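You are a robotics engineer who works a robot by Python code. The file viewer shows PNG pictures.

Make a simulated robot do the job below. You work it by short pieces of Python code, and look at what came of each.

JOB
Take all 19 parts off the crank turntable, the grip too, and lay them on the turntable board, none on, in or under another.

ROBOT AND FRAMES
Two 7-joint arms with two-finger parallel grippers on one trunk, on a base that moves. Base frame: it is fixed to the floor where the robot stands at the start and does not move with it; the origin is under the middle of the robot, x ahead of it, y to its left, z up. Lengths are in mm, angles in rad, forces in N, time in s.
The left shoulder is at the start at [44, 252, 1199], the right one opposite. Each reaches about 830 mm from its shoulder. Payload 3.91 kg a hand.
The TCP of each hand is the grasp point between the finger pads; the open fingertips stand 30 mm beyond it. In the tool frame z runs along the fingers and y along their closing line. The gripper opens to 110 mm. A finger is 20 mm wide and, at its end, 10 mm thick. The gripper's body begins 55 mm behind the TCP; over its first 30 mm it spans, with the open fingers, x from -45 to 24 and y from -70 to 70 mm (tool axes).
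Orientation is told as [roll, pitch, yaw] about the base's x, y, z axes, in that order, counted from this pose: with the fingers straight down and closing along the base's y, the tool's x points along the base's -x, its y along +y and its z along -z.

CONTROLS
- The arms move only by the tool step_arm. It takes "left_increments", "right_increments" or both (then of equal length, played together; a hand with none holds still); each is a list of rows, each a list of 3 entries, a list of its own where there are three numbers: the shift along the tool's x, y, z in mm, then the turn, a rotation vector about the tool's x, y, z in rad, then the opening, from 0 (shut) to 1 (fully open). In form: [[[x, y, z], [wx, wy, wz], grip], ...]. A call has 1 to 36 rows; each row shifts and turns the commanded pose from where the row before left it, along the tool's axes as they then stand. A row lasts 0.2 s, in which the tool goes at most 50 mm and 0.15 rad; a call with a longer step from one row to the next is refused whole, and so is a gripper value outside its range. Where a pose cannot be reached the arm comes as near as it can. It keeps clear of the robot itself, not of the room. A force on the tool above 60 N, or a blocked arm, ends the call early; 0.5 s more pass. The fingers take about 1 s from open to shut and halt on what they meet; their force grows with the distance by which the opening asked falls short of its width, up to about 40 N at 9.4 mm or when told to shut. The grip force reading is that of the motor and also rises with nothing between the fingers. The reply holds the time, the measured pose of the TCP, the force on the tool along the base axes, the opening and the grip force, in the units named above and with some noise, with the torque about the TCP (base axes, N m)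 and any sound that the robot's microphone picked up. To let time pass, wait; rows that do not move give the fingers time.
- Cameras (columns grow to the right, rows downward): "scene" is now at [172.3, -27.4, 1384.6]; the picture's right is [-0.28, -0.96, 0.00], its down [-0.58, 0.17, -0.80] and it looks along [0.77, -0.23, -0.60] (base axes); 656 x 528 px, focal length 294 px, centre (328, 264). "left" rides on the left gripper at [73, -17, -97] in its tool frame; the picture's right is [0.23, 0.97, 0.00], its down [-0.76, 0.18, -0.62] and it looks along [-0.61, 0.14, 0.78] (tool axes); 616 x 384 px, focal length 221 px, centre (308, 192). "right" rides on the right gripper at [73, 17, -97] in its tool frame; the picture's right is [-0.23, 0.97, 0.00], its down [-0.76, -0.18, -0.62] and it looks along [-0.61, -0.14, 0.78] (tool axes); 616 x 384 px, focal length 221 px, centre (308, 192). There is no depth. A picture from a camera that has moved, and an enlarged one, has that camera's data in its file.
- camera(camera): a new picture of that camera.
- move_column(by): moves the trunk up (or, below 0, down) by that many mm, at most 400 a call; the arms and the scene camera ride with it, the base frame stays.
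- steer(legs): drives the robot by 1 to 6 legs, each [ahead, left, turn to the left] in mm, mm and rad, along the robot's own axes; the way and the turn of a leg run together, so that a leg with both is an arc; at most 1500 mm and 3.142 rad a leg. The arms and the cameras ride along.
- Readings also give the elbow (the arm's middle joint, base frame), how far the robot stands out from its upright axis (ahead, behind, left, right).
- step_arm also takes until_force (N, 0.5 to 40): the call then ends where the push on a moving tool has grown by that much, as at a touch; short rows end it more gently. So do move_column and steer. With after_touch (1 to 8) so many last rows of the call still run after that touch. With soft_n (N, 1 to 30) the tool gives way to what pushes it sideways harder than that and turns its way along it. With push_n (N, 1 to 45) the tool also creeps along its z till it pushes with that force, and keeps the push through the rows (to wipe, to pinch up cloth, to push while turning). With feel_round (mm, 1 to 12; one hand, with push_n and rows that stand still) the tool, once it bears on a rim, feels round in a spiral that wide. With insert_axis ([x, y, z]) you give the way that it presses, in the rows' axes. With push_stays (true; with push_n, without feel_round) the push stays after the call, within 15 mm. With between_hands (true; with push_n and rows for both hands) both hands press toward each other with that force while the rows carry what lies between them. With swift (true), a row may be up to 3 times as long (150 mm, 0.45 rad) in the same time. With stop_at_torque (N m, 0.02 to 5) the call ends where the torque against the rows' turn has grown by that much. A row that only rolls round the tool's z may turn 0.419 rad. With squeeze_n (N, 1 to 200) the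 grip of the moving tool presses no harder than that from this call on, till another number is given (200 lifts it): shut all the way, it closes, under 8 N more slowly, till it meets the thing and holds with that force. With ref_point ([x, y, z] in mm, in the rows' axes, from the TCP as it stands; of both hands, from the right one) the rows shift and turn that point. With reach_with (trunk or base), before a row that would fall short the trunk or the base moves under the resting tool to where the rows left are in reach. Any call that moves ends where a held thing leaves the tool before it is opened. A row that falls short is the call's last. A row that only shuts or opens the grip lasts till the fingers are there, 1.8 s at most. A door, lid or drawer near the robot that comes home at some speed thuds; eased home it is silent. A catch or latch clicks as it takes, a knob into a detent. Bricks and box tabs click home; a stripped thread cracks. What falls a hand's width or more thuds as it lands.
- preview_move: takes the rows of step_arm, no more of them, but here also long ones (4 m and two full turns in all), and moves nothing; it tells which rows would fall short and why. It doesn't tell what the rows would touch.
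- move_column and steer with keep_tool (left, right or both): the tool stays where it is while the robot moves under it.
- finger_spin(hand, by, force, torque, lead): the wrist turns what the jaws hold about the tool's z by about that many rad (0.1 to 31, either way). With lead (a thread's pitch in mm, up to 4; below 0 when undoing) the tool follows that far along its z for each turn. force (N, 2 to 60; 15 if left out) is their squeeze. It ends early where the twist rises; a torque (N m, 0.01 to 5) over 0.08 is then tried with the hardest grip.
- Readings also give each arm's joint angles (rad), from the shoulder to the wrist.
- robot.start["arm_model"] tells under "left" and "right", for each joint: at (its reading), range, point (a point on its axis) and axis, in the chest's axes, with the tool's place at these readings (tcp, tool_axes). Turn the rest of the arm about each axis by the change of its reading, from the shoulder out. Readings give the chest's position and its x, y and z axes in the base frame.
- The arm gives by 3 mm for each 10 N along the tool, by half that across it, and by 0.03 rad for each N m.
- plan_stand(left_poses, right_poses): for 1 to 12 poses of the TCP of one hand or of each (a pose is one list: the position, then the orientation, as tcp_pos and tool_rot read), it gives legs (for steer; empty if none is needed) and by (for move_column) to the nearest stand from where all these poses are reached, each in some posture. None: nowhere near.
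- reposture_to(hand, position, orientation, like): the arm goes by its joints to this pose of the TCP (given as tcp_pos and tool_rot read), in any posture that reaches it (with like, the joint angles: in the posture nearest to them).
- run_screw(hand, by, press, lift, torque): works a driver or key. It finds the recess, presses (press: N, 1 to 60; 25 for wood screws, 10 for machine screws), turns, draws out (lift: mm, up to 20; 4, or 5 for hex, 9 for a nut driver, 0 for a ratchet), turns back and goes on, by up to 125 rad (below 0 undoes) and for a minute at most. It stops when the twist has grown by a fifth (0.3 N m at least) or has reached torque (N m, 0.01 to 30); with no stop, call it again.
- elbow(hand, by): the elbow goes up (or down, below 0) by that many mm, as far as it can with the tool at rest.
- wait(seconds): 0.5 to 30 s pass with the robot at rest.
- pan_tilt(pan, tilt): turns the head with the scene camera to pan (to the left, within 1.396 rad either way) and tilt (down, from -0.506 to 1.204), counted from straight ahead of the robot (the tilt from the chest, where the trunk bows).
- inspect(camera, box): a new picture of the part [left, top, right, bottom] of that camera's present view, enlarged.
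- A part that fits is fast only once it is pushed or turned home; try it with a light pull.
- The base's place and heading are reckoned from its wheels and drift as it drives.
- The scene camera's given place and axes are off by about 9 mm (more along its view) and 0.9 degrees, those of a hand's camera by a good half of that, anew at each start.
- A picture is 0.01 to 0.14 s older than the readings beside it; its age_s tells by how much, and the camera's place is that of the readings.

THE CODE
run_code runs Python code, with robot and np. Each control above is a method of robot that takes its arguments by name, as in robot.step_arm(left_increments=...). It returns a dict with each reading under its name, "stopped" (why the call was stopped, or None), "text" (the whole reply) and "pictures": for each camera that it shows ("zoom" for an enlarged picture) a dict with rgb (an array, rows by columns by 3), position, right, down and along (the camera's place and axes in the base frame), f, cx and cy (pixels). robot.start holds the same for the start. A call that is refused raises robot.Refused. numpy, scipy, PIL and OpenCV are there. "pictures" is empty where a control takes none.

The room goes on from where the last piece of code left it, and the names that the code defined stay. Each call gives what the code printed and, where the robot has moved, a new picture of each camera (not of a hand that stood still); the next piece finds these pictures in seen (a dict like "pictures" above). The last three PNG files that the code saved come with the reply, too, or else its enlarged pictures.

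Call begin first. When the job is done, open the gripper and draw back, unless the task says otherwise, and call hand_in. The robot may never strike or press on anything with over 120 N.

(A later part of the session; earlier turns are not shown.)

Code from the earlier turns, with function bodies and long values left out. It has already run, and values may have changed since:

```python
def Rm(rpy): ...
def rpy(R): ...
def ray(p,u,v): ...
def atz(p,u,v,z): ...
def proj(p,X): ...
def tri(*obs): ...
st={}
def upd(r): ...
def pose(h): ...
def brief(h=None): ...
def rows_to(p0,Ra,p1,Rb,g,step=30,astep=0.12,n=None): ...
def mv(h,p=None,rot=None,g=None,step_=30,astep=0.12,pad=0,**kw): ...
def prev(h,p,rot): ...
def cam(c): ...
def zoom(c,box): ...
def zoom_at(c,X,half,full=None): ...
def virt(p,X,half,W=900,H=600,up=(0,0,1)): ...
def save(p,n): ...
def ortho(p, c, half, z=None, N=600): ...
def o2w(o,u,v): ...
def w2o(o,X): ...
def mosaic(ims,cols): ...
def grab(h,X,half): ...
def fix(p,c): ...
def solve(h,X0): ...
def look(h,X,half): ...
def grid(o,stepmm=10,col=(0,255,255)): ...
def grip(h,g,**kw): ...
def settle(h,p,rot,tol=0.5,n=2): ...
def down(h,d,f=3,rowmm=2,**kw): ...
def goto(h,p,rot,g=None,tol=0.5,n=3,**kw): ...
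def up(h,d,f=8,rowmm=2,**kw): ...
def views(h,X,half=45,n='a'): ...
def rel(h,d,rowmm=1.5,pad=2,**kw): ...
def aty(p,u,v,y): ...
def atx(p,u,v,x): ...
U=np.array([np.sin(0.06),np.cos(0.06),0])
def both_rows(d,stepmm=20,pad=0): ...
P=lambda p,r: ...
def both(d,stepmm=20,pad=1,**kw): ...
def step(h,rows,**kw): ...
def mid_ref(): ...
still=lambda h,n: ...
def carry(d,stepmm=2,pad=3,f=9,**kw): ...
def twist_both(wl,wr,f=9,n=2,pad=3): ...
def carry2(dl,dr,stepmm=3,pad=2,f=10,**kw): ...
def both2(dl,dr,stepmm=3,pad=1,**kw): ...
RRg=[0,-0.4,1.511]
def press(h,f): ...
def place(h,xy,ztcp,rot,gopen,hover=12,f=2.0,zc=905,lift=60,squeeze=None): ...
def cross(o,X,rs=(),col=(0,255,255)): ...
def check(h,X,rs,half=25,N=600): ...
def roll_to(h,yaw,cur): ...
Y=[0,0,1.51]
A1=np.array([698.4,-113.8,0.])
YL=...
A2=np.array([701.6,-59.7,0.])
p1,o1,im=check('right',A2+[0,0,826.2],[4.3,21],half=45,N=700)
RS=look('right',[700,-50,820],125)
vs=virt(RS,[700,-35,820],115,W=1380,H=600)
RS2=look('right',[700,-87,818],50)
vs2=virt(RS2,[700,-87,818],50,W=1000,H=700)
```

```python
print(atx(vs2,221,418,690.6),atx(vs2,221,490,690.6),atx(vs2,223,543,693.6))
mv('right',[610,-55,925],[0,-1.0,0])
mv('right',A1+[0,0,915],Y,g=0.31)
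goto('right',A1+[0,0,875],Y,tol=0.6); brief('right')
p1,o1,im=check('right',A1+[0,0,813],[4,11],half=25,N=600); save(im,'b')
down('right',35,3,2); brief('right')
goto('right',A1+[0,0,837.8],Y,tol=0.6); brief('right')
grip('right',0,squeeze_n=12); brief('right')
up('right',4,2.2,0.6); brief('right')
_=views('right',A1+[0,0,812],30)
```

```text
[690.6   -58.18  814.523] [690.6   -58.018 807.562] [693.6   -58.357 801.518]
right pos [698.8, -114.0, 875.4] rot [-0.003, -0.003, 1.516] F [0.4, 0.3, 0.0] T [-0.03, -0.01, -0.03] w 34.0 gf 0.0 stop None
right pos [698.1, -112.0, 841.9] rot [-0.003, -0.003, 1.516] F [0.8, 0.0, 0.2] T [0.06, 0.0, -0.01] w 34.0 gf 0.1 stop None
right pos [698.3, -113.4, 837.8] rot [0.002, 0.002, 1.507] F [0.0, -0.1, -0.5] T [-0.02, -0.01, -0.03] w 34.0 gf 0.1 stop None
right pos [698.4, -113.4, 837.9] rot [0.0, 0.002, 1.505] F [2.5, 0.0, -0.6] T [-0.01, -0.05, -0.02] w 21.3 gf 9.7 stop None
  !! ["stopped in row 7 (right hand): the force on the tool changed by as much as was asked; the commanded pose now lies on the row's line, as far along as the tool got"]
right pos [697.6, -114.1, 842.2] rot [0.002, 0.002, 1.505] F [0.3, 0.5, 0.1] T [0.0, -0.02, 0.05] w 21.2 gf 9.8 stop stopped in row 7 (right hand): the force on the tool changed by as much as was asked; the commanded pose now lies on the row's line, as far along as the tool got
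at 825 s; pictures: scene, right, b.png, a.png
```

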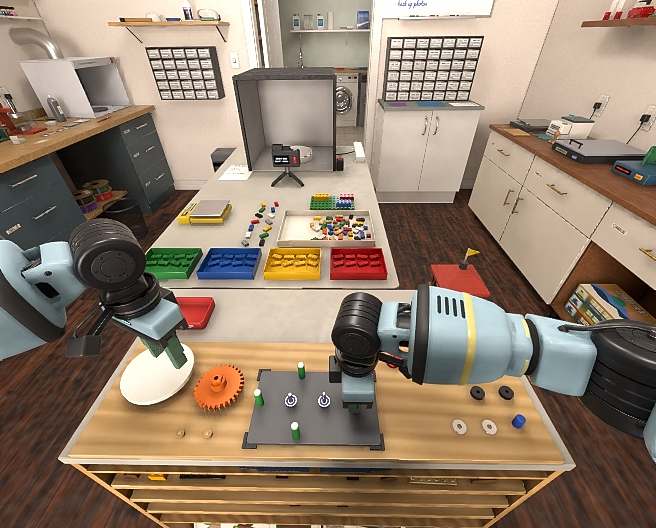

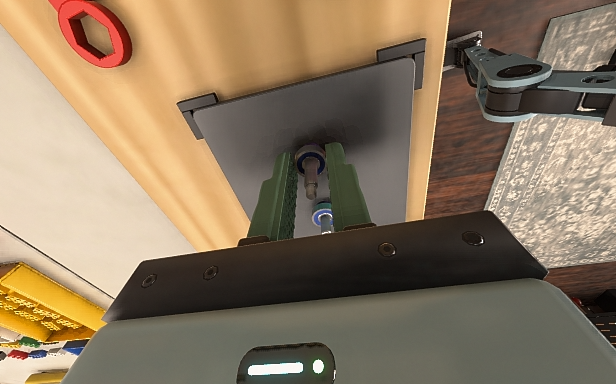

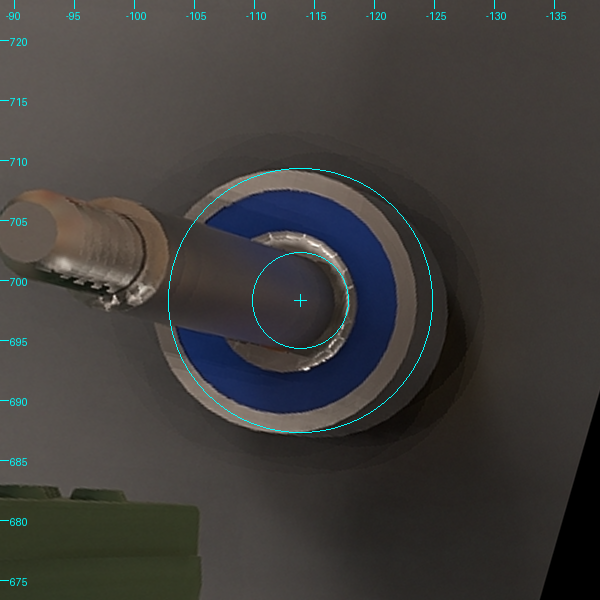

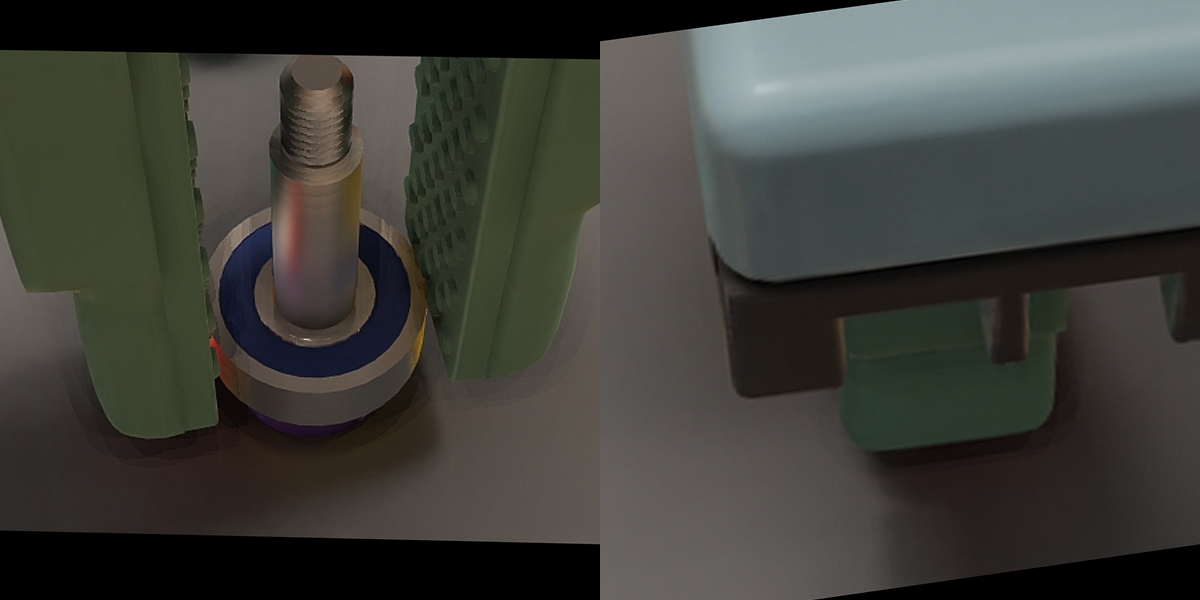

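```python
def meanF(h):
    return np.array(st.get(h+'_mean force',st[h+'_contact_force']))
def slide_up(h,total,chunk=5,lim=1.2):
    z0=pose(h)[0][2]; F=np.zeros(3); log=[]
    while pose(h)[0][2]<z0+total:
        d=np.array([*np.clip(F[:2]*0.15,-0.8,0.8),chunk])
        rel(h,d,1.25,pad=4); F=meanF(h); log.append(np.round([pose(h)[0][2],*F],1).tolist())
        if F[2]<-lim or st['stopped']:
            print('HELD',log); return False
    print(log); return True
ok=slide_up('right',45)
if ok:
    rel('right',[0,0,15],5,pad=0)
    place('right',(714,-305),822.5,Y,0.29)
    save(virt(look('right',[714,-305,795],60),[714,-305,795],50),'a')
save(zoom('scene',[240,350,400,460]),'b')
```

```text
HELD [[847.1, 0.2, 2.6, -0.8], [851.8, 2.4, 3.1, -1.5]]
at 828 s; pictures: scene, right, b.png
```

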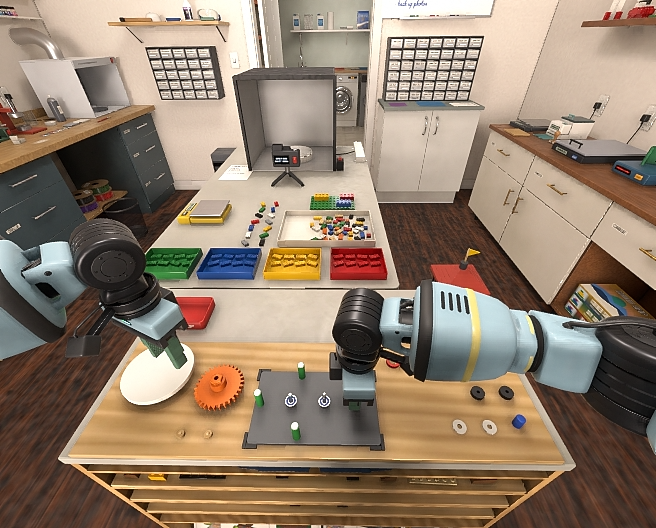

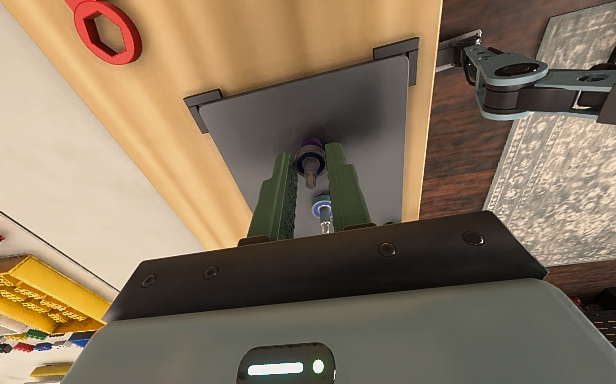

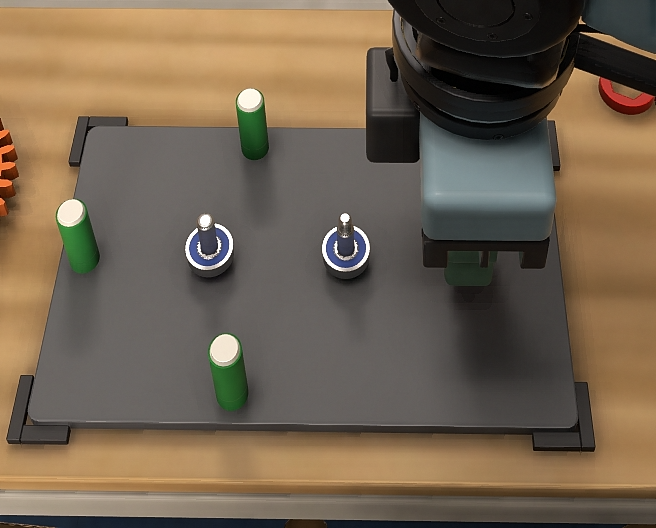

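```python
def slide_up(h,total,chunk=4,lim=1.3,gain=0.3):
    z0=pose(h)[0][2]; log=[]; F=meanF(h)
    for it in range(40):
        if pose(h)[0][2]>=z0+total: print(log); return True
        lat=np.linalg.norm(F[:2])
        d=np.array([*np.clip(F[:2]*gain,-1,1),chunk if lat<2.2 else 0.0])
        if lat<0.8: d[:2]=0
        rel(h,d,1.25,pad=4); F=meanF(h); log.append(np.round([pose(h)[0][2],*F],1).tolist())
        if (F[2]<-lim-0.35*np.linalg.norm(F[:2])) or st['stopped']:
            print('HELD',log); return False
    print('long',log); return False
ok=slide_up('right',35)
if ok:
    rel('right',[0,0,15],5,pad=0)
    place('right',(714,-305),822.5,Y,0.29)
    save(virt(look('right',[714,-305,795],60),[714,-305,795],50),'a')
save(zoom('scene',[240,350,400,460]),'b')
```

```text
[[851.9, 0.5, 0.6, -0.0], [855.6, -0.2, 0.0, -0.3], [860.9, -0.1, 0.0, -0.2], [863.7, 0.2, 0.1, -0.2], [866.9, -0.2, 0.1, -0.2], [872.4, 0.1, 0.0, -0.2], [876.8, -0.1, 0.0, -0.1], [878.5, 0.2, -0.1, -0.2], [884.8, -0.3, 0.2, -0.2], [888.4, -0.1, -0.1, -0.3]]
  !! ["stopped in row 15 (right hand): the force on the tool changed by as much as was asked; the commanded pose now lies on the row's line, as far along as the tool got"]
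right pos [714.4, -305.0, 824.2] rot [0.004, 0.001, 1.515] F [-0.9, -0.1, 0.3] T [0.0, 0.03, -0.02] w 21.2 gf 9.7 stop stopped in row 15 (right hand): the force on the tool changed by as much as was asked; the commanded pose now lies on the row's line, as far along as the tool got
right pos [713.9, -305.4, 884.3] rot [0.004, 0.0, 1.515] F [0.7, 0.5, -0.1] T [-0.01, -0.01, 0.01] w 32.3 gf 0.0 stop None
at 857 s; pictures: scene, right, a.png, b.png
```

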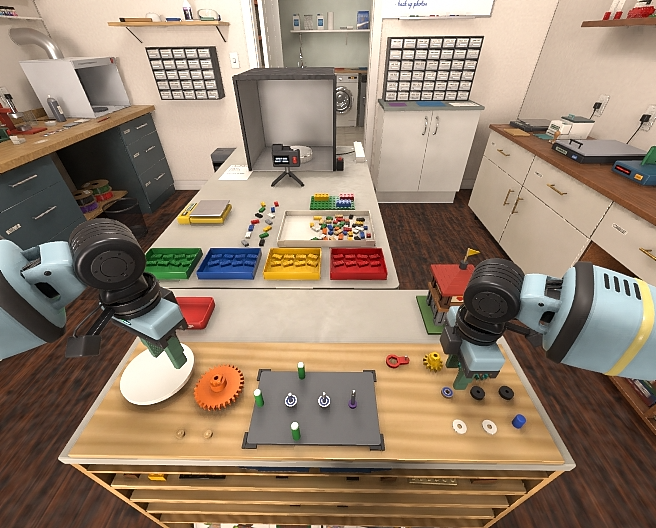

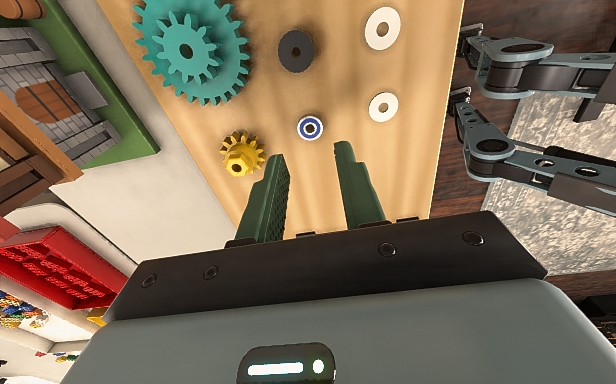

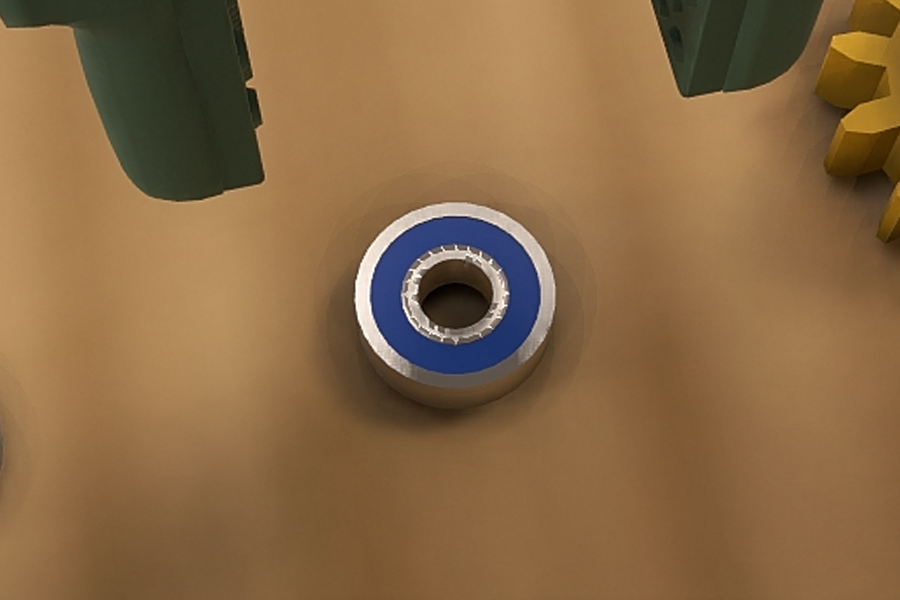

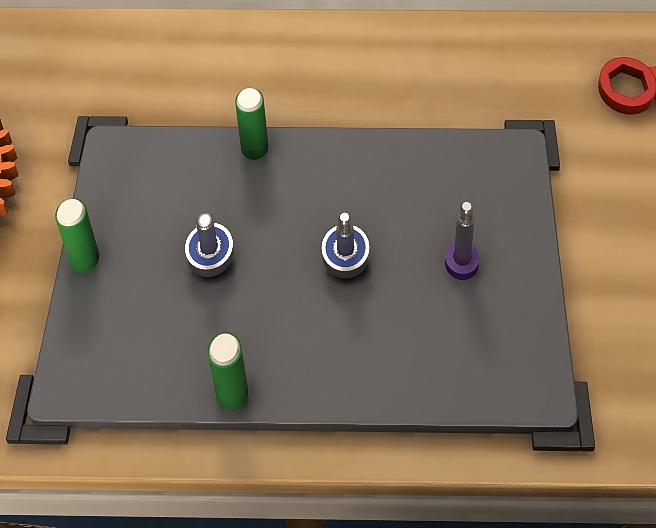

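```python
def take_ring(h,A,ztcp,gopen,lift,rot,sq=12,zr=None,rs=(4,11),name='a'):
    p=pose(h)[0]
    if p[2]<905: mv(h,[p[0],p[1],910])
    mv(h,A+[0,0,910],rot,g=gopen)
    goto(h,A+[0,0,878],rot,tol=0.8)
    p1,o1,im=check(h,A+[0,0,zr],rs,half=25,N=500)
    down(h,878-ztcp-3,3,2)
    if st['stopped']: brief(h); save(im,name); return False
    goto(h,A+[0,0,ztcp],rot,tol=0.6); brief(h)
    grip(h,0,squeeze_n=sq); step(h,still(h,4)); brief(h)
    ok=slide_up(h,lift)
    X=pose(h)[0]-[0,0,30]
    save(mosaic([im,virt(look(h,X,40),X,30,W=500,H=500)],2),name)
    return ok
A2=np.array([701.8,-59.3,0.])
ok=take_ring('right',A2,838.0,0.31,38,Y,zr=813.5)
if ok:
    rel('right',[0,0,15],5,pad=0)
    place('right',(717,-255),823,Y,0.29)
save(zoom('scene',[240,340,480,460]),'b')
```

```text
right pos [701.0, -58.7, 837.8] rot [-0.001, -0.001, 1.507] F [0.3, 0.8, 0.6] T [0.02, 0.04, 0.0] w 34.1 gf 0.2 stop None
right pos [701.1, -58.7, 837.9] rot [-0.001, -0.001, 1.507] F [-0.2, -0.5, 0.2] T [0.0, 0.0, 0.01] w 21.3 gf 8.4 stop None
[[841.4, 2.3, 0.9, -0.6], [842.9, 0.6, 0.6, 0.0], [846.4, -0.1, 0.3, -0.2], [849.6, 0.2, 0.1, -0.5], [854.6, -0.8, 0.2, -0.5], [858.0, -0.0, -0.1, 0.0], [861.8, 0.0, 0.2, -0.1], [865.7, -0.1, 0.1, -0.0], [871.0, -0.1, 0.1, -0.1], [874.9, 0.3, 0.0, -0.3], [879.5, -0.5, 0.3, -0.1]]
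  !! ["stopped in row 12 (right hand): the force on the tool changed by as much as was asked; the commanded pose now lies on the row's line, as far along as the tool got"]
right pos [716.6, -254.3, 824.9] rot [0.001, -0.001, 1.507] F [-0.6, -0.6, 0.8] T [-0.01, -0.03, -0.02] w 21.3 gf 7.7 stop stopped in row 12 (right hand): the force on the tool changed by as much as was asked; the commanded pose now lies on the row's line, as far along as the tool got
right pos [716.5, -254.3, 884.9] rot [0.007, 0.007, 1.51] F [-0.1, 0.1, -0.3] T [0.01, 0.0, 0.0] w 32.4 gf 0.0 stop None
at 902 s; pictures: scene, right, a.png, b.png
```

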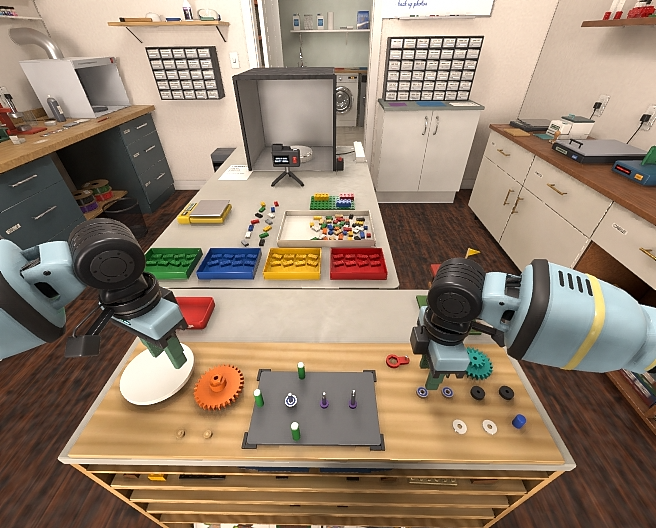

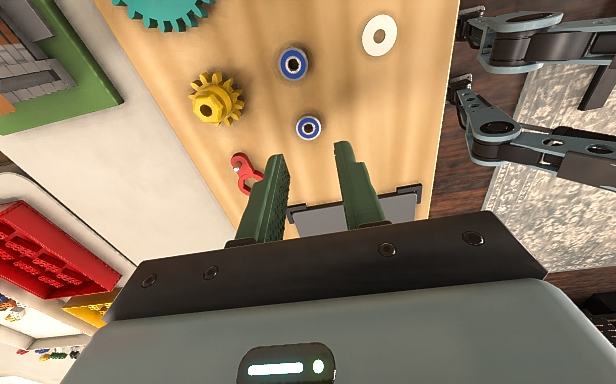

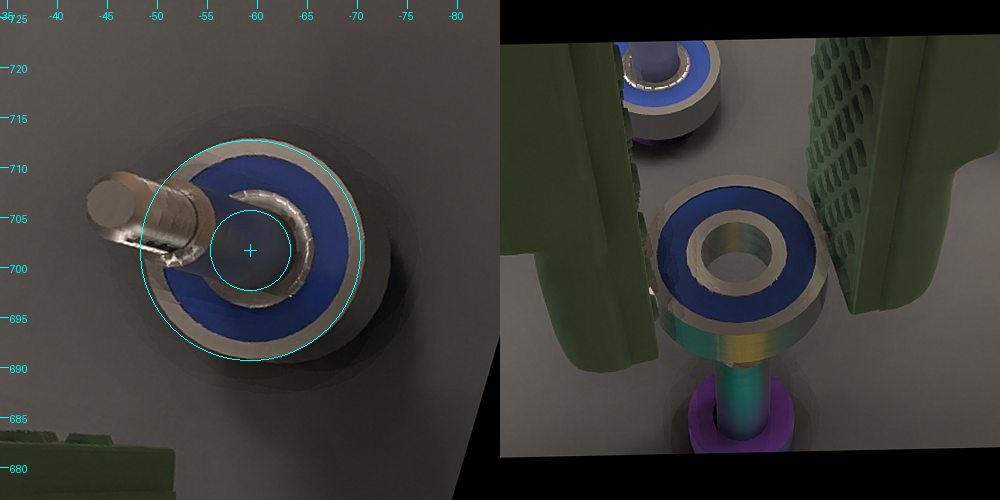

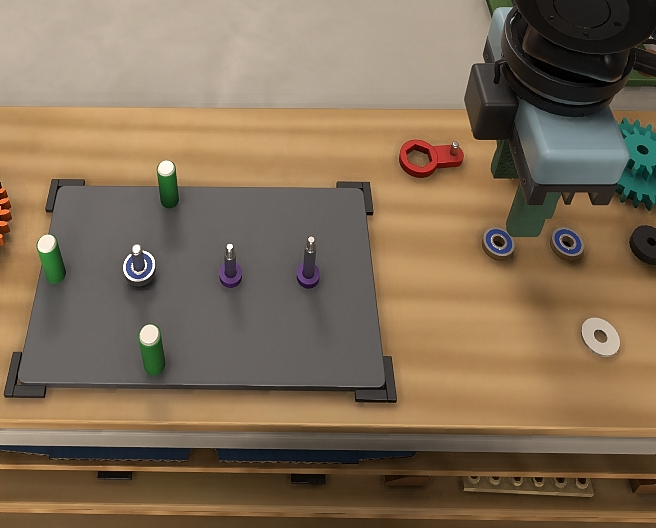

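```python
mv('left',[720,270,960],[0,0,-0.5])
A3=np.array([705.6,3.8,0.])
ok=take_ring('right',A3,838.0,0.31,32,Y,zr=813.5)
if ok:
    rel('right',[0,0,25],5,pad=0)
    place('right',(720,-205),824,Y,0.29)
save(zoom('scene',[240,340,480,460]),'b')
```

```text
right pos [705.8, 2.4, 837.2] rot [-0.002, 0.001, 1.51] F [-0.4, 0.6, -0.8] T [0.0, 0.06, -0.01] w 34.5 gf 0.1 stop None
right pos [705.9, 2.0, 837.8] rot [0.006, 0.0, 1.51] F [-0.1, 0.4, 0.2] T [0.0, 0.0, 0.0] w 21.4 gf 8.7 stop None
[[841.1, -0.5, -0.6, -0.1], [845.9, -0.4, -0.4, 0.0], [849.4, -0.4, -0.3, -0.0], [852.4, 0.1, -1.9, -0.9], [856.7, -0.2, 0.2, -0.1], [860.4, -0.2, 1.6, -0.5], [865.5, -0.5, 0.8, -0.6], [869.2, 0.1, 0.1, -0.2], [872.2, 0.1, -0.1, -0.2]]
  !! ["stopped in row 11 (right hand): the force on the tool changed by as much as was asked; the commanded pose now lies on the row's line, as far along as the tool got"]
right pos [721.1, -208.7, 825.4] rot [-0.004, 0.0, 1.511] F [0.1, -0.2, 0.6] T [0.01, -0.03, 0.03] w 21.4 gf 8.3 stop stopped in row 11 (right hand): the force on the tool changed by as much as was asked; the commanded pose now lies on the row's line, as far along as the tool got
right pos [722.3, -206.9, 883.3] rot [0.005, 0.002, 1.509] F [-0.4, 0.6, 0.1] T [0.02, -0.01, 0.02] w 31.8 gf 0.0 stop None
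at 943 s; pictures: scene, right, left, a.png, b.png
```

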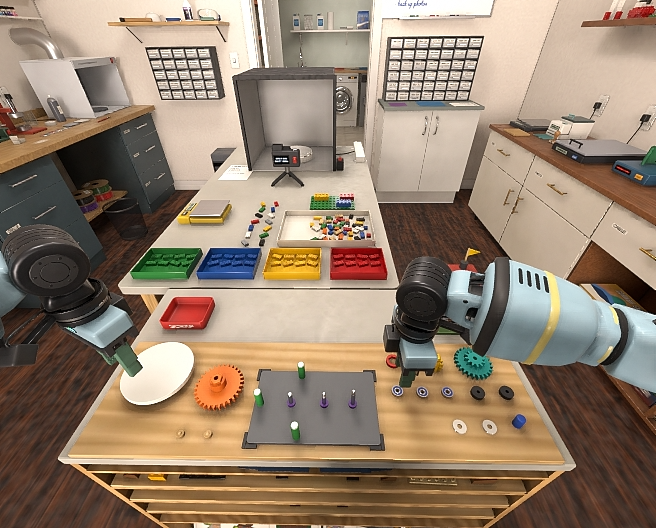

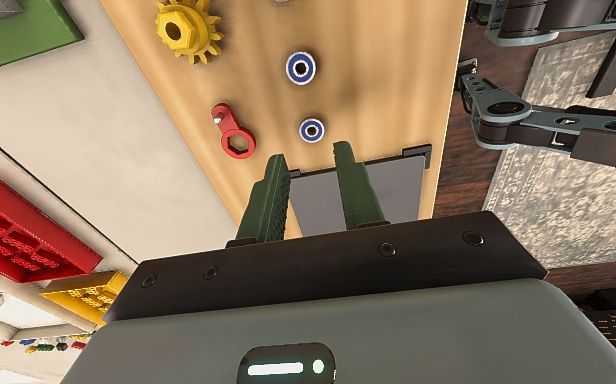

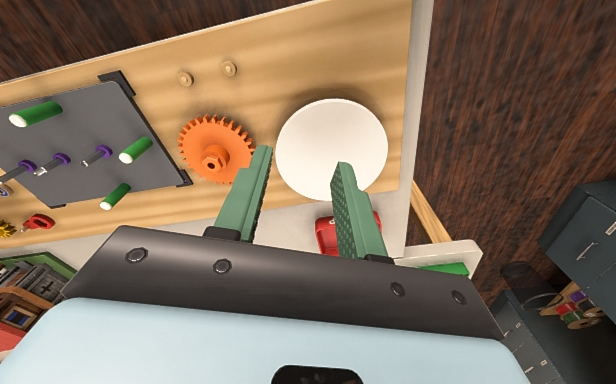

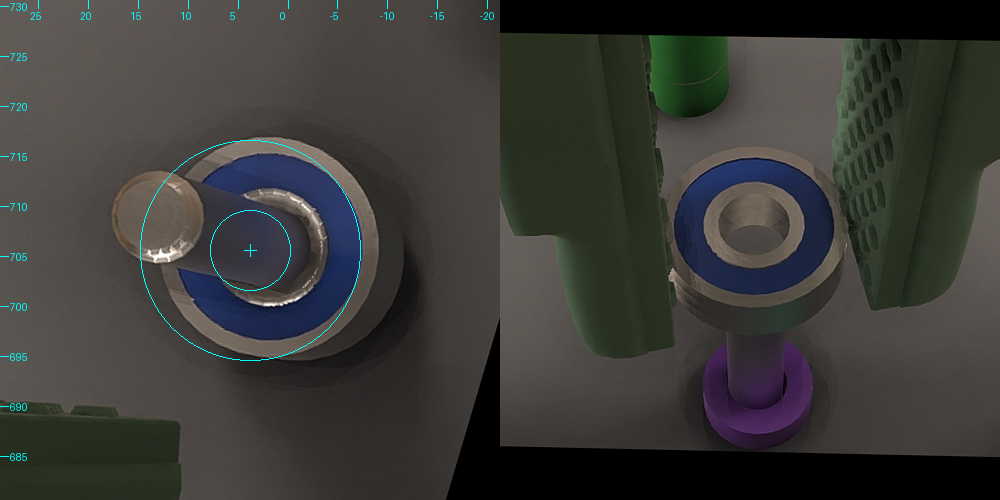

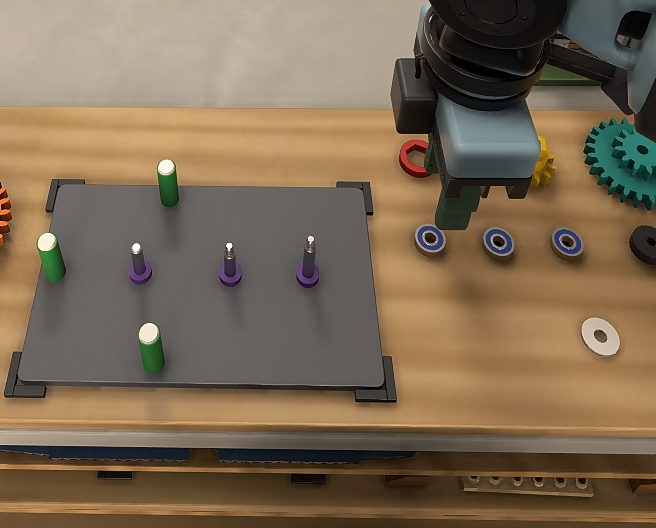

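```python
A1=np.array([698.4,-113.2,0.]); A3=np.array([705.9,2.3,0.])
ok=take_ring('right',A1,832.0,0.25,54,Y,sq=10,zr=806.3,rs=(4,8))
if ok:
    rel('right',[0,0,15],5,pad=0)
    place('right',(655,-262),823.5,Y,0.23)
save(zoom('scene',[240,340,480,460]),'b')
```

```text
right pos [700.6, -114.2, 833.1] rot [-0.001, 0.003, 1.508] F [-0.3, -0.1, -0.5] T [-0.01, 0.0, 0.05] w 28.3 gf 0.0 stop None
right pos [700.4, -114.2, 833.1] rot [0.0, 0.003, 1.51] F [-0.5, -0.3, -0.3] T [0.0, 0.02, -0.01] w 15.1 gf 8.1 stop None
[[835.6, -0.8, -1.6, -0.2], [842.2, 0.2, 0.0, -0.0], [845.4, -0.0, -0.4, -0.2], [849.4, -0.3, 0.3, -0.0], [852.1, 0.0, -0.2, 0.1], [857.4, -0.2, 0.4, -0.0], [859.8, -0.1, 0.3, -0.3], [864.9, 0.2, 0.2, -0.2], [869.3, -0.2, 0.3, 0.0], [872.5, 0.2, 0.3, 0.4], [877.9, 0.0, 0.2, -0.0], [881.0, -0.2, -0.3, -0.0], [884.0, 0.3, 0.2, -0.1], [889.0, -0.1, 0.1, -0.0]]
  !! ["stopped in row 12 (right hand): the force on the tool changed by as much as was asked; the commanded pose now lies on the row's line, as far along as the tool got"]
right pos [655.6, -264.4, 824.5] rot [0.003, -0.002, 1.512] F [-0.1, 0.1, 0.8] T [0.0, 0.02, -0.02] w 15.1 gf 7.7 stop stopped in row 12 (right hand): the force on the tool changed by as much as was asked; the commanded pose now lies on the row's line, as far along as the tool got
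right pos [655.1, -265.0, 885.3] rot [0.003, -0.002, 1.512] F [0.1, -0.2, -1.1] T [0.01, -0.03, -0.01] w 25.5 gf 0.0 stop None
at 992 s; pictures: scene, right, a.png, b.png
```

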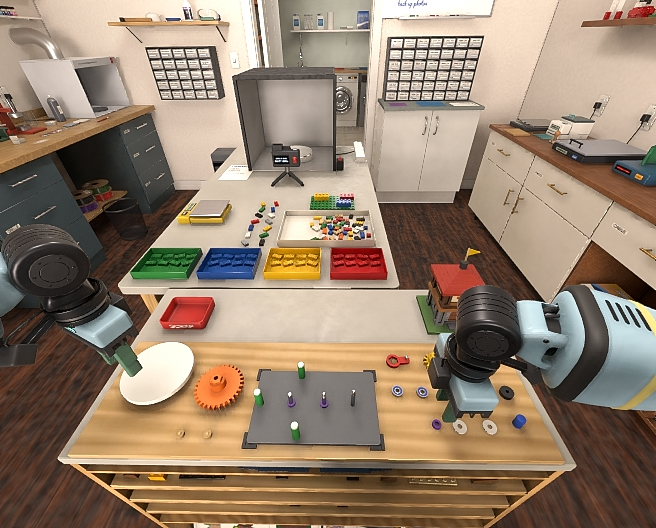

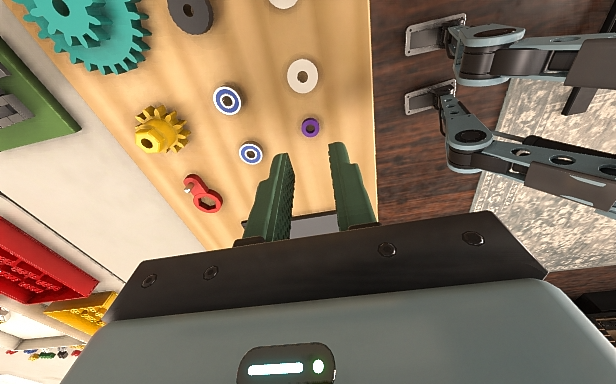

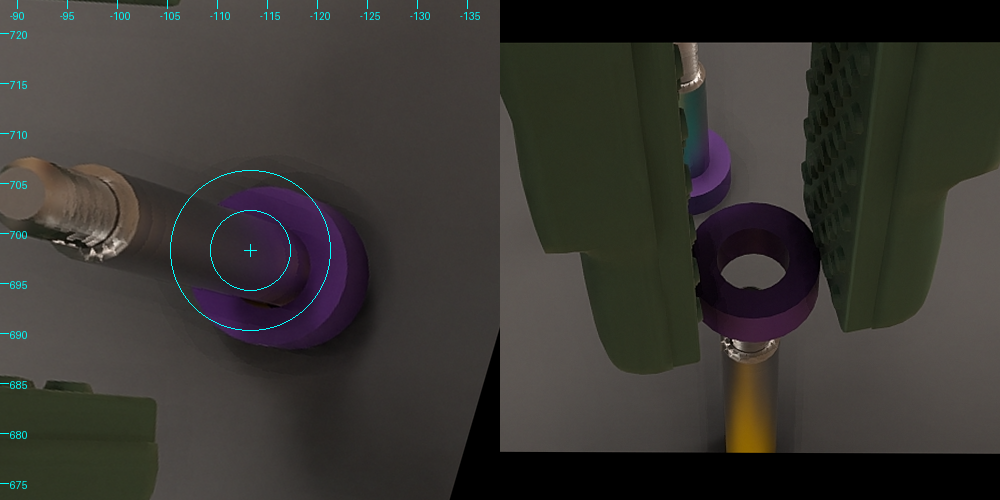

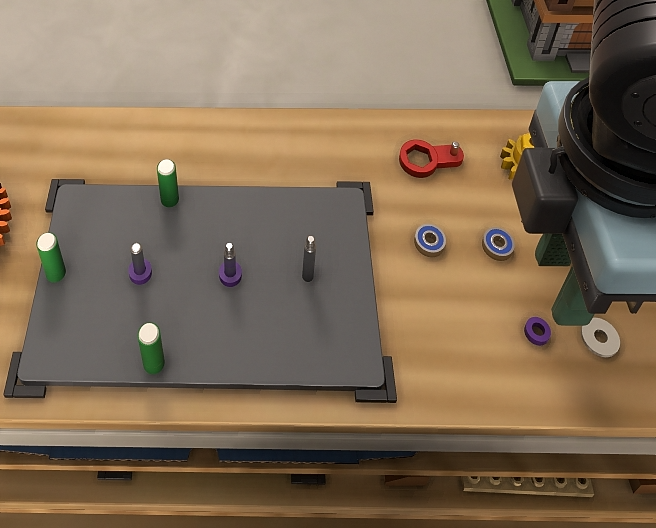

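```python
ok=take_ring('right',A2,831.8,0.25,44,Y,sq=10,zr=806.3,rs=(4,8),name='a')
if ok:
    rel('right',[0,0,20],5,pad=0)
    ok=place('right',(657,-229),823.5,Y,0.23)
if ok:
    ok=take_ring('right',A3,831.8,0.25,38,Y,sq=10,zr=806.3,rs=(4,8),name='b')
    if ok:
        rel('right',[0,0,25],5,pad=0)
        place('right',(660,-194),823.5,Y,0.23)
save(zoom('scene',[240,340,480,460]),'c')
```

```text
right pos [703.0, -58.5, 832.4] rot [-0.006, 0.003, 1.5] F [-0.4, 0.4, -0.1] T [0.01, 0.02, 0.01] w 27.4 gf 0.0 stop None
right pos [703.1, -58.6, 832.5] rot [-0.006, -0.004, 1.501] F [0.5, 0.7, 0.5] T [-0.01, 0.0, -0.05] w 15.1 gf 9.8 stop None
[[837.3, 0.2, -0.0, 0.3], [840.2, -0.0, 0.1, -0.3], [843.6, -0.0, -0.1, -0.0], [847.5, 0.1, 0.1, -0.1], [851.9, -0.3, -0.4, 0.0], [855.7, -0.0, -0.1, -0.0], [859.0, -0.0, -0.0, 0.4], [864.0, -0.1, -0.2, -0.0], [867.7, -0.1, -0.1, -0.1], [872.6, 0.2, -0.1, 0.1], [875.5, -0.2, 0.1, -0.1], [879.3, 0.0, -0.2, -0.3]]
  !! ["stopped in row 13 (right hand): the force on the tool changed by as much as was asked; the commanded pose now lies on the row's line, as far along as the tool got"]
right pos [654.9, -227.7, 824.5] rot [-0.001, 0.006, 1.51] F [0.3, 0.1, 0.3] T [-0.01, -0.02, -0.02] w 15.1 gf 10.0 stop stopped in row 13 (right hand): the force on the tool changed by as much as was asked; the commanded pose now lies on the row's line, as far along as the tool got
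right pos [655.8, -227.6, 885.9] rot [-0.001, 0.006, 1.51] F [-0.4, -0.1, -0.5] T [0.0, -0.01, 0.0] w 24.7 gf 0.0 stop None
right pos [706.5, 2.2, 831.6] rot [-0.001, -0.004, 1.51] F [0.8, 0.3, -0.1] T [-0.01, 0.0, 0.02] w 27.3 gf 0.0 stop None
right pos [706.4, 2.5, 831.6] rot [0.001, 0.004, 1.509] F [-0.7, 0.1, 0.1] T [-0.05, 0.06, 0.01] w 15.1 gf 11.0 stop None
[[835.5, -0.2, 0.7, -0.4], [839.3, -0.2, 0.2, 0.1], [844.4, -0.1, -0.1, 0.0], [848.3, -0.3, -0.0, -0.1], [850.6, 0.4, -0.2, 0.3], [854.9, -0.2, 0.3, 0.2], [859.1, 0.0, 0.2, 0.1], [864.2, -0.4, -0.2, -0.2], [867.8, 0.1, -0.6, -0.1], [873.7, -0.1, -0.0, -0.2]]
  !! ["stopped in row 14 (right hand): the force on the tool changed by as much as was asked; the commanded pose now lies on the row's line, as far along as the tool got"]
right pos [660.1, -194.7, 824.0] rot [-0.003, 0.001, 1.51] F [-1.0, 0.3, 0.2] T [0.0, -0.02, 0.0] w 15.1 gf 10.7 stop stopped in row 14 (right hand): the force on the tool changed by as much as was asked; the commanded pose now lies on the row's line, as far along as the tool got
right pos [660.9, -193.2, 884.1] rot [-0.003, 0.001, 1.51] F [-0.4, 0.5, 0.9] T [0.01, -0.04, -0.01] w 25.5 gf 0.0 stop None
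at 1082 s; pictures: scene, right, a.png, b.png, c.png
```

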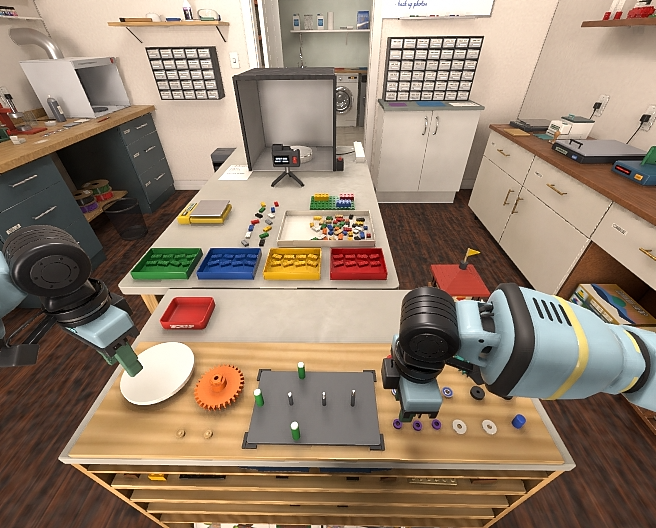

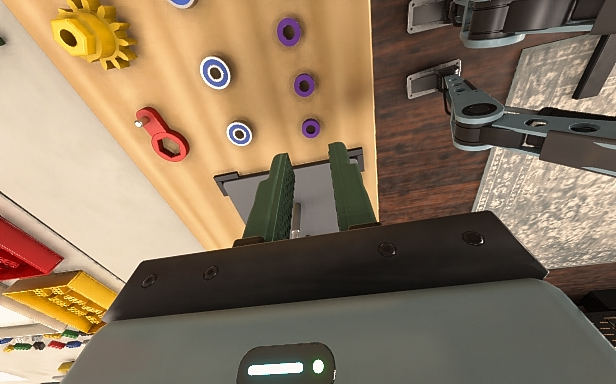

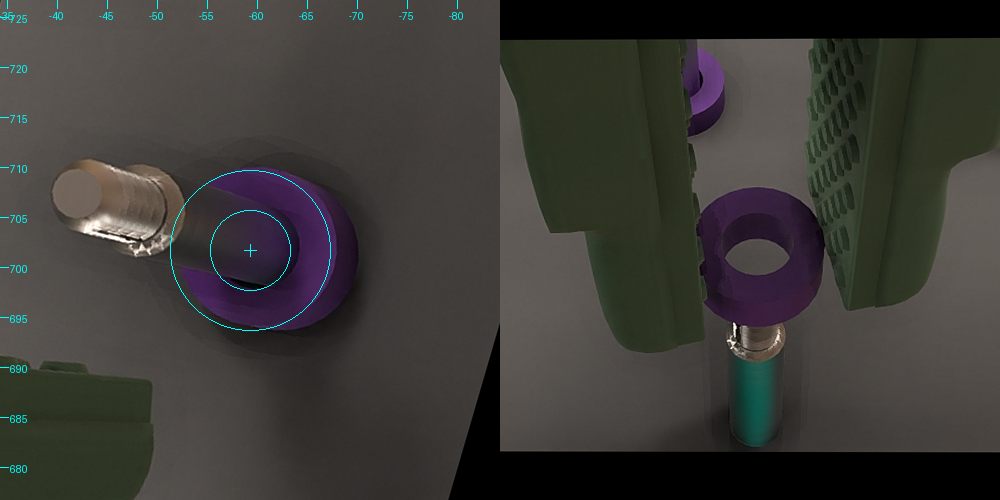

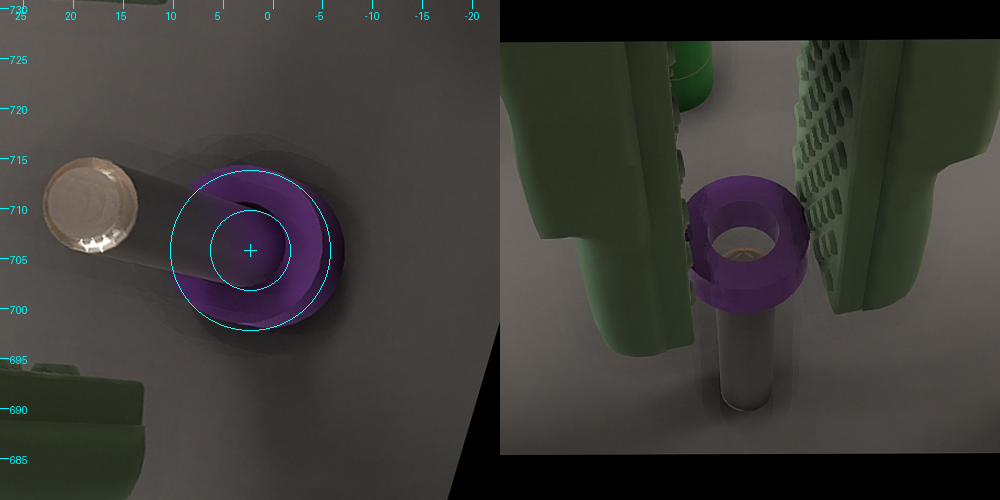

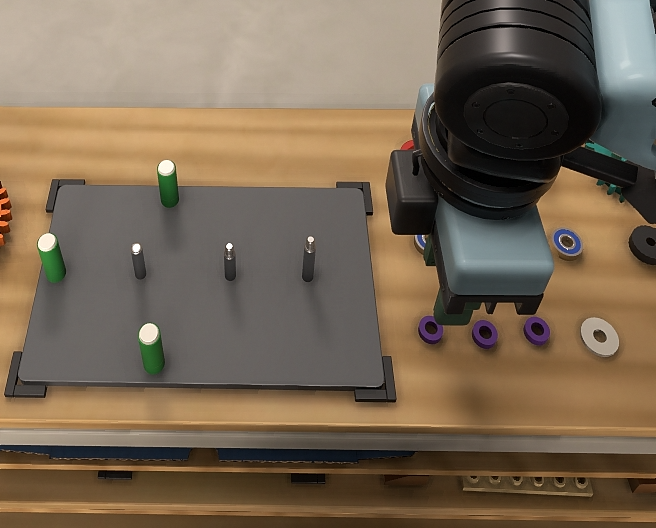

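```python
mv('right',[690,-220,930],RRg,g=0.4)
mv('left',[708,50,935],YL,g=0.9,pad=3); brief('left')
LT=look('left',[705,0,840],125)
P1=np.array([709.5,62,843.5]);P2=np.array([652,-24.5,843.5]);P3=np.array([756,-30.7,843.5])
save(mosaic([cross(ortho(fix(zoom_at('left',P,35,fix(cam('left'),'left')),'left'),P,20,N=400),P,[5.5]) for P in(P1,P2,P3)],3),'a')
```

```text
left pos [708.3, 51.0, 934.7] rot [-0.007, 0.005, -1.626] F [0.0, 0.6, 0.0] T [-0.01, 0.02, -0.01] w 98.8 gf 0.0 stop None
at 1086 s; pictures: scene, right, left, a.png
```

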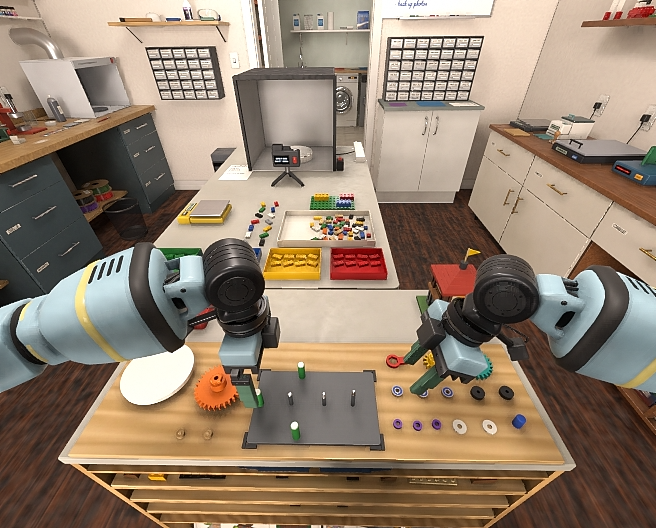

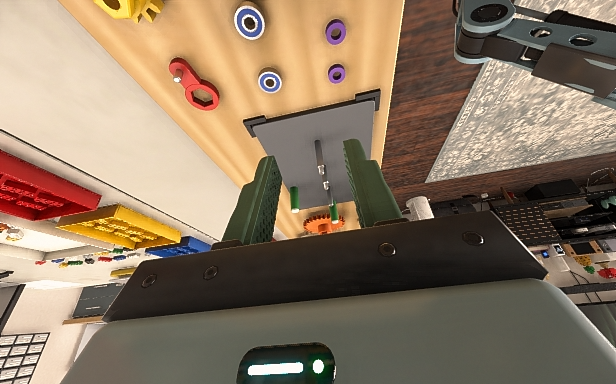

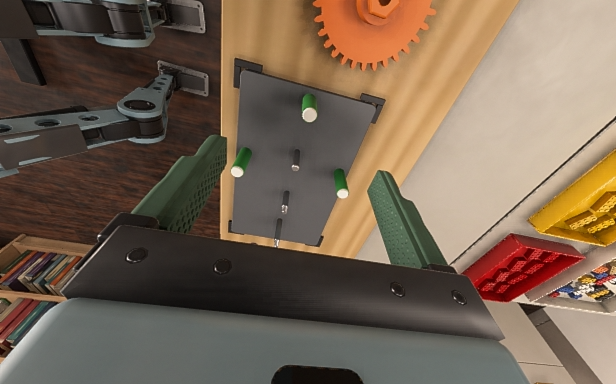

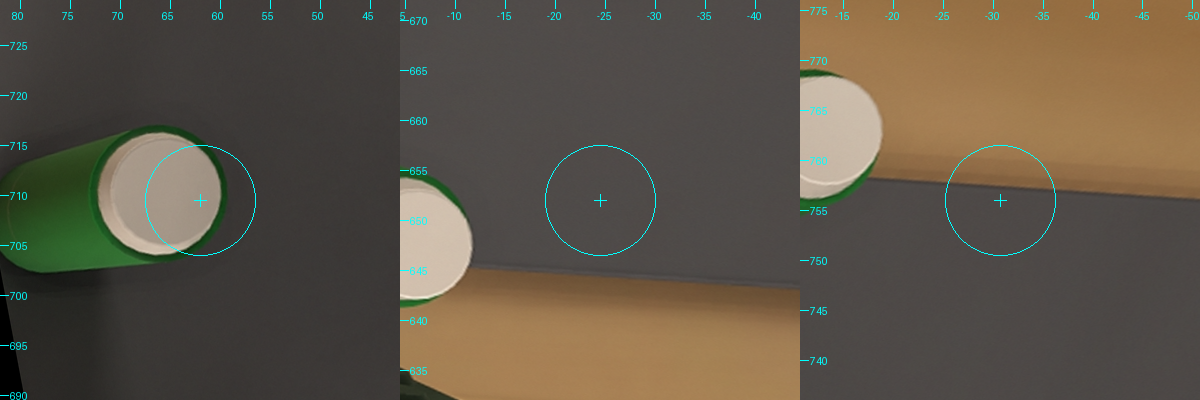

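```python
P1=np.array([710.2,64,0.]);P2=np.array([647.7,-7.5,0.]);P3=np.array([762.9,-14.5,0.])
RLp=[0,-0.35,-1.631]
mv('left',P1+7*U+[0,20,930],RLp,g=0.27)
H=np.array([700.5,-82.5,832])
mv('right',H+[0,0,85],RRg,g=0.4)
goto('right',H+[0,0,50],RRg,tol=1); down('right',42,3,3); brief('right')
down('right',14,2.5,1); brief('right')
press('right',25)
goto('left',P1+7*U+[0,0,885],RLp,tol=0.7); down('left',32,3,2); goto('left',P1+7*U+[0,0,851],RLp,tol=0.7); brief()
_=views('left',P1+[0,0,825],40)
```

```text
right pos [700.6, -80.1, 840.8] rot [0.0, -0.399, 1.513] F [0.3, -1.0, 1.0] T [0.01, 0.0, -0.01] w 44.5 gf 0.1 stop None
  !! ["stopped in row 10 (right hand): the force on the tool changed by as much as was asked; the commanded pose now lies on the row's line, as far along as the tool got"]
right pos [701.2, -81.3, 831.5] rot [-0.002, -0.399, 1.513] F [0.2, -0.5, -0.7] T [0.03, 0.04, 0.02] w 44.5 gf 0.0 stop stopped in row 10 (right hand): the force on the tool changed by as much as was asked; the commanded pose now lies on the row's line, as far along as the tool got
right pos [701.5, -81.5, 831.3] rot [-0.002, -0.406, 1.515] F [-2.1, -3.6, 24.6] T [-0.05, 0.24, 0.01] w 44.3 gf 0.5 stop None
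left pos [710.5, 72.3, 850.5] rot [0.005, -0.35, -1.625] F [-0.8, 0.3, 0.3] T [0.02, -0.04, -0.04] w 29.5 gf 0.0 stop None
right pos [701.7, -81.1, 831.3] rot [-0.001, -0.406, 1.516] F [-2.8, -2.9, 24.7] T [-0.04, 0.23, 0.01] w 44.3 gf 0.6 stop None
at 1107 s; pictures: scene, right, left, a.png
```

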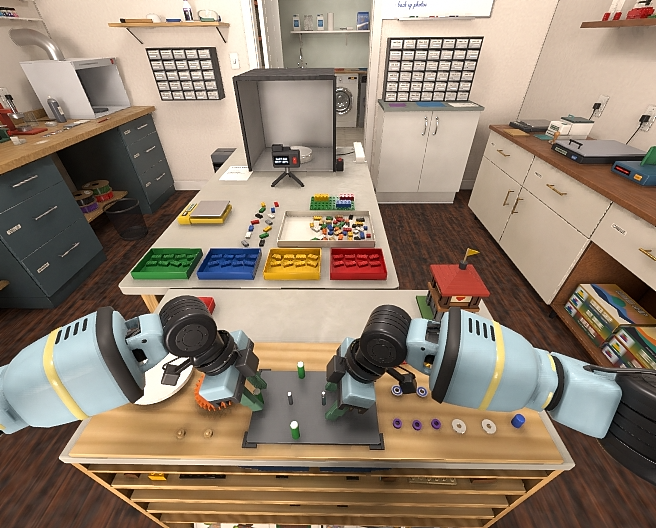

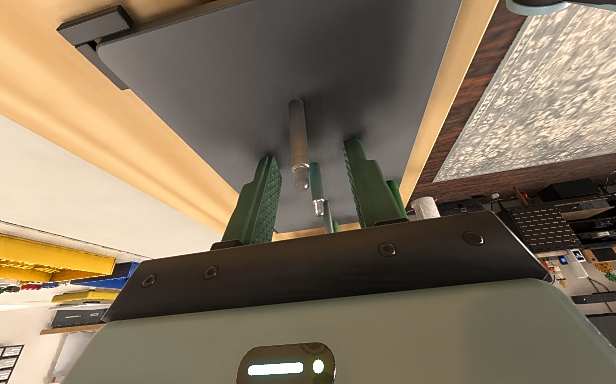

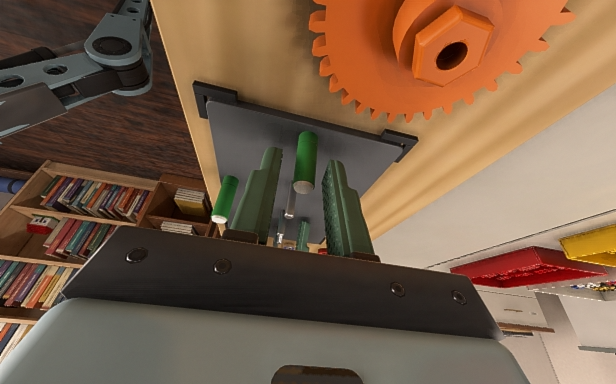

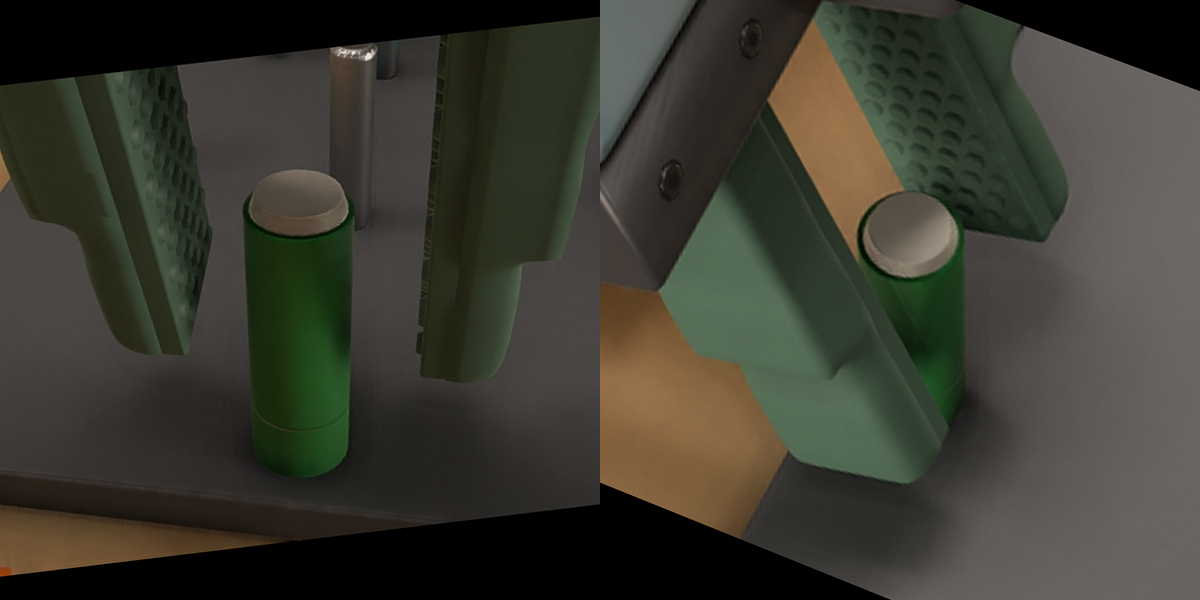

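```python
grip('left',0,squeeze_n=25); brief('left')
up('left',6,10,0.6); brief()
_=views('left',P1+[0,0,820],40)
```

```text
left pos [711.2, 70.3, 851.9] rot [0.007, -0.35, -1.625] F [4.3, -0.2, -1.1] T [0.01, 0.06, 0.02] w 12.8 gf 23.7 stop None
  !! ['heard: pop']
left pos [711.0, 70.5, 857.5] rot [0.005, -0.352, -1.625] F [-0.6, -0.2, 0.1] T [0.0, 0.0, 0.0] w 12.8 gf 23.6 stop None
right pos [701.0, -81.0, 832.3] rot [-0.001, -0.406, 1.516] F [-2.1, -2.4, 24.5] T [-0.05, 0.23, 0.05] w 44.3 gf 0.6 stop None
at 1111 s; pictures: scene, left, a.png
```

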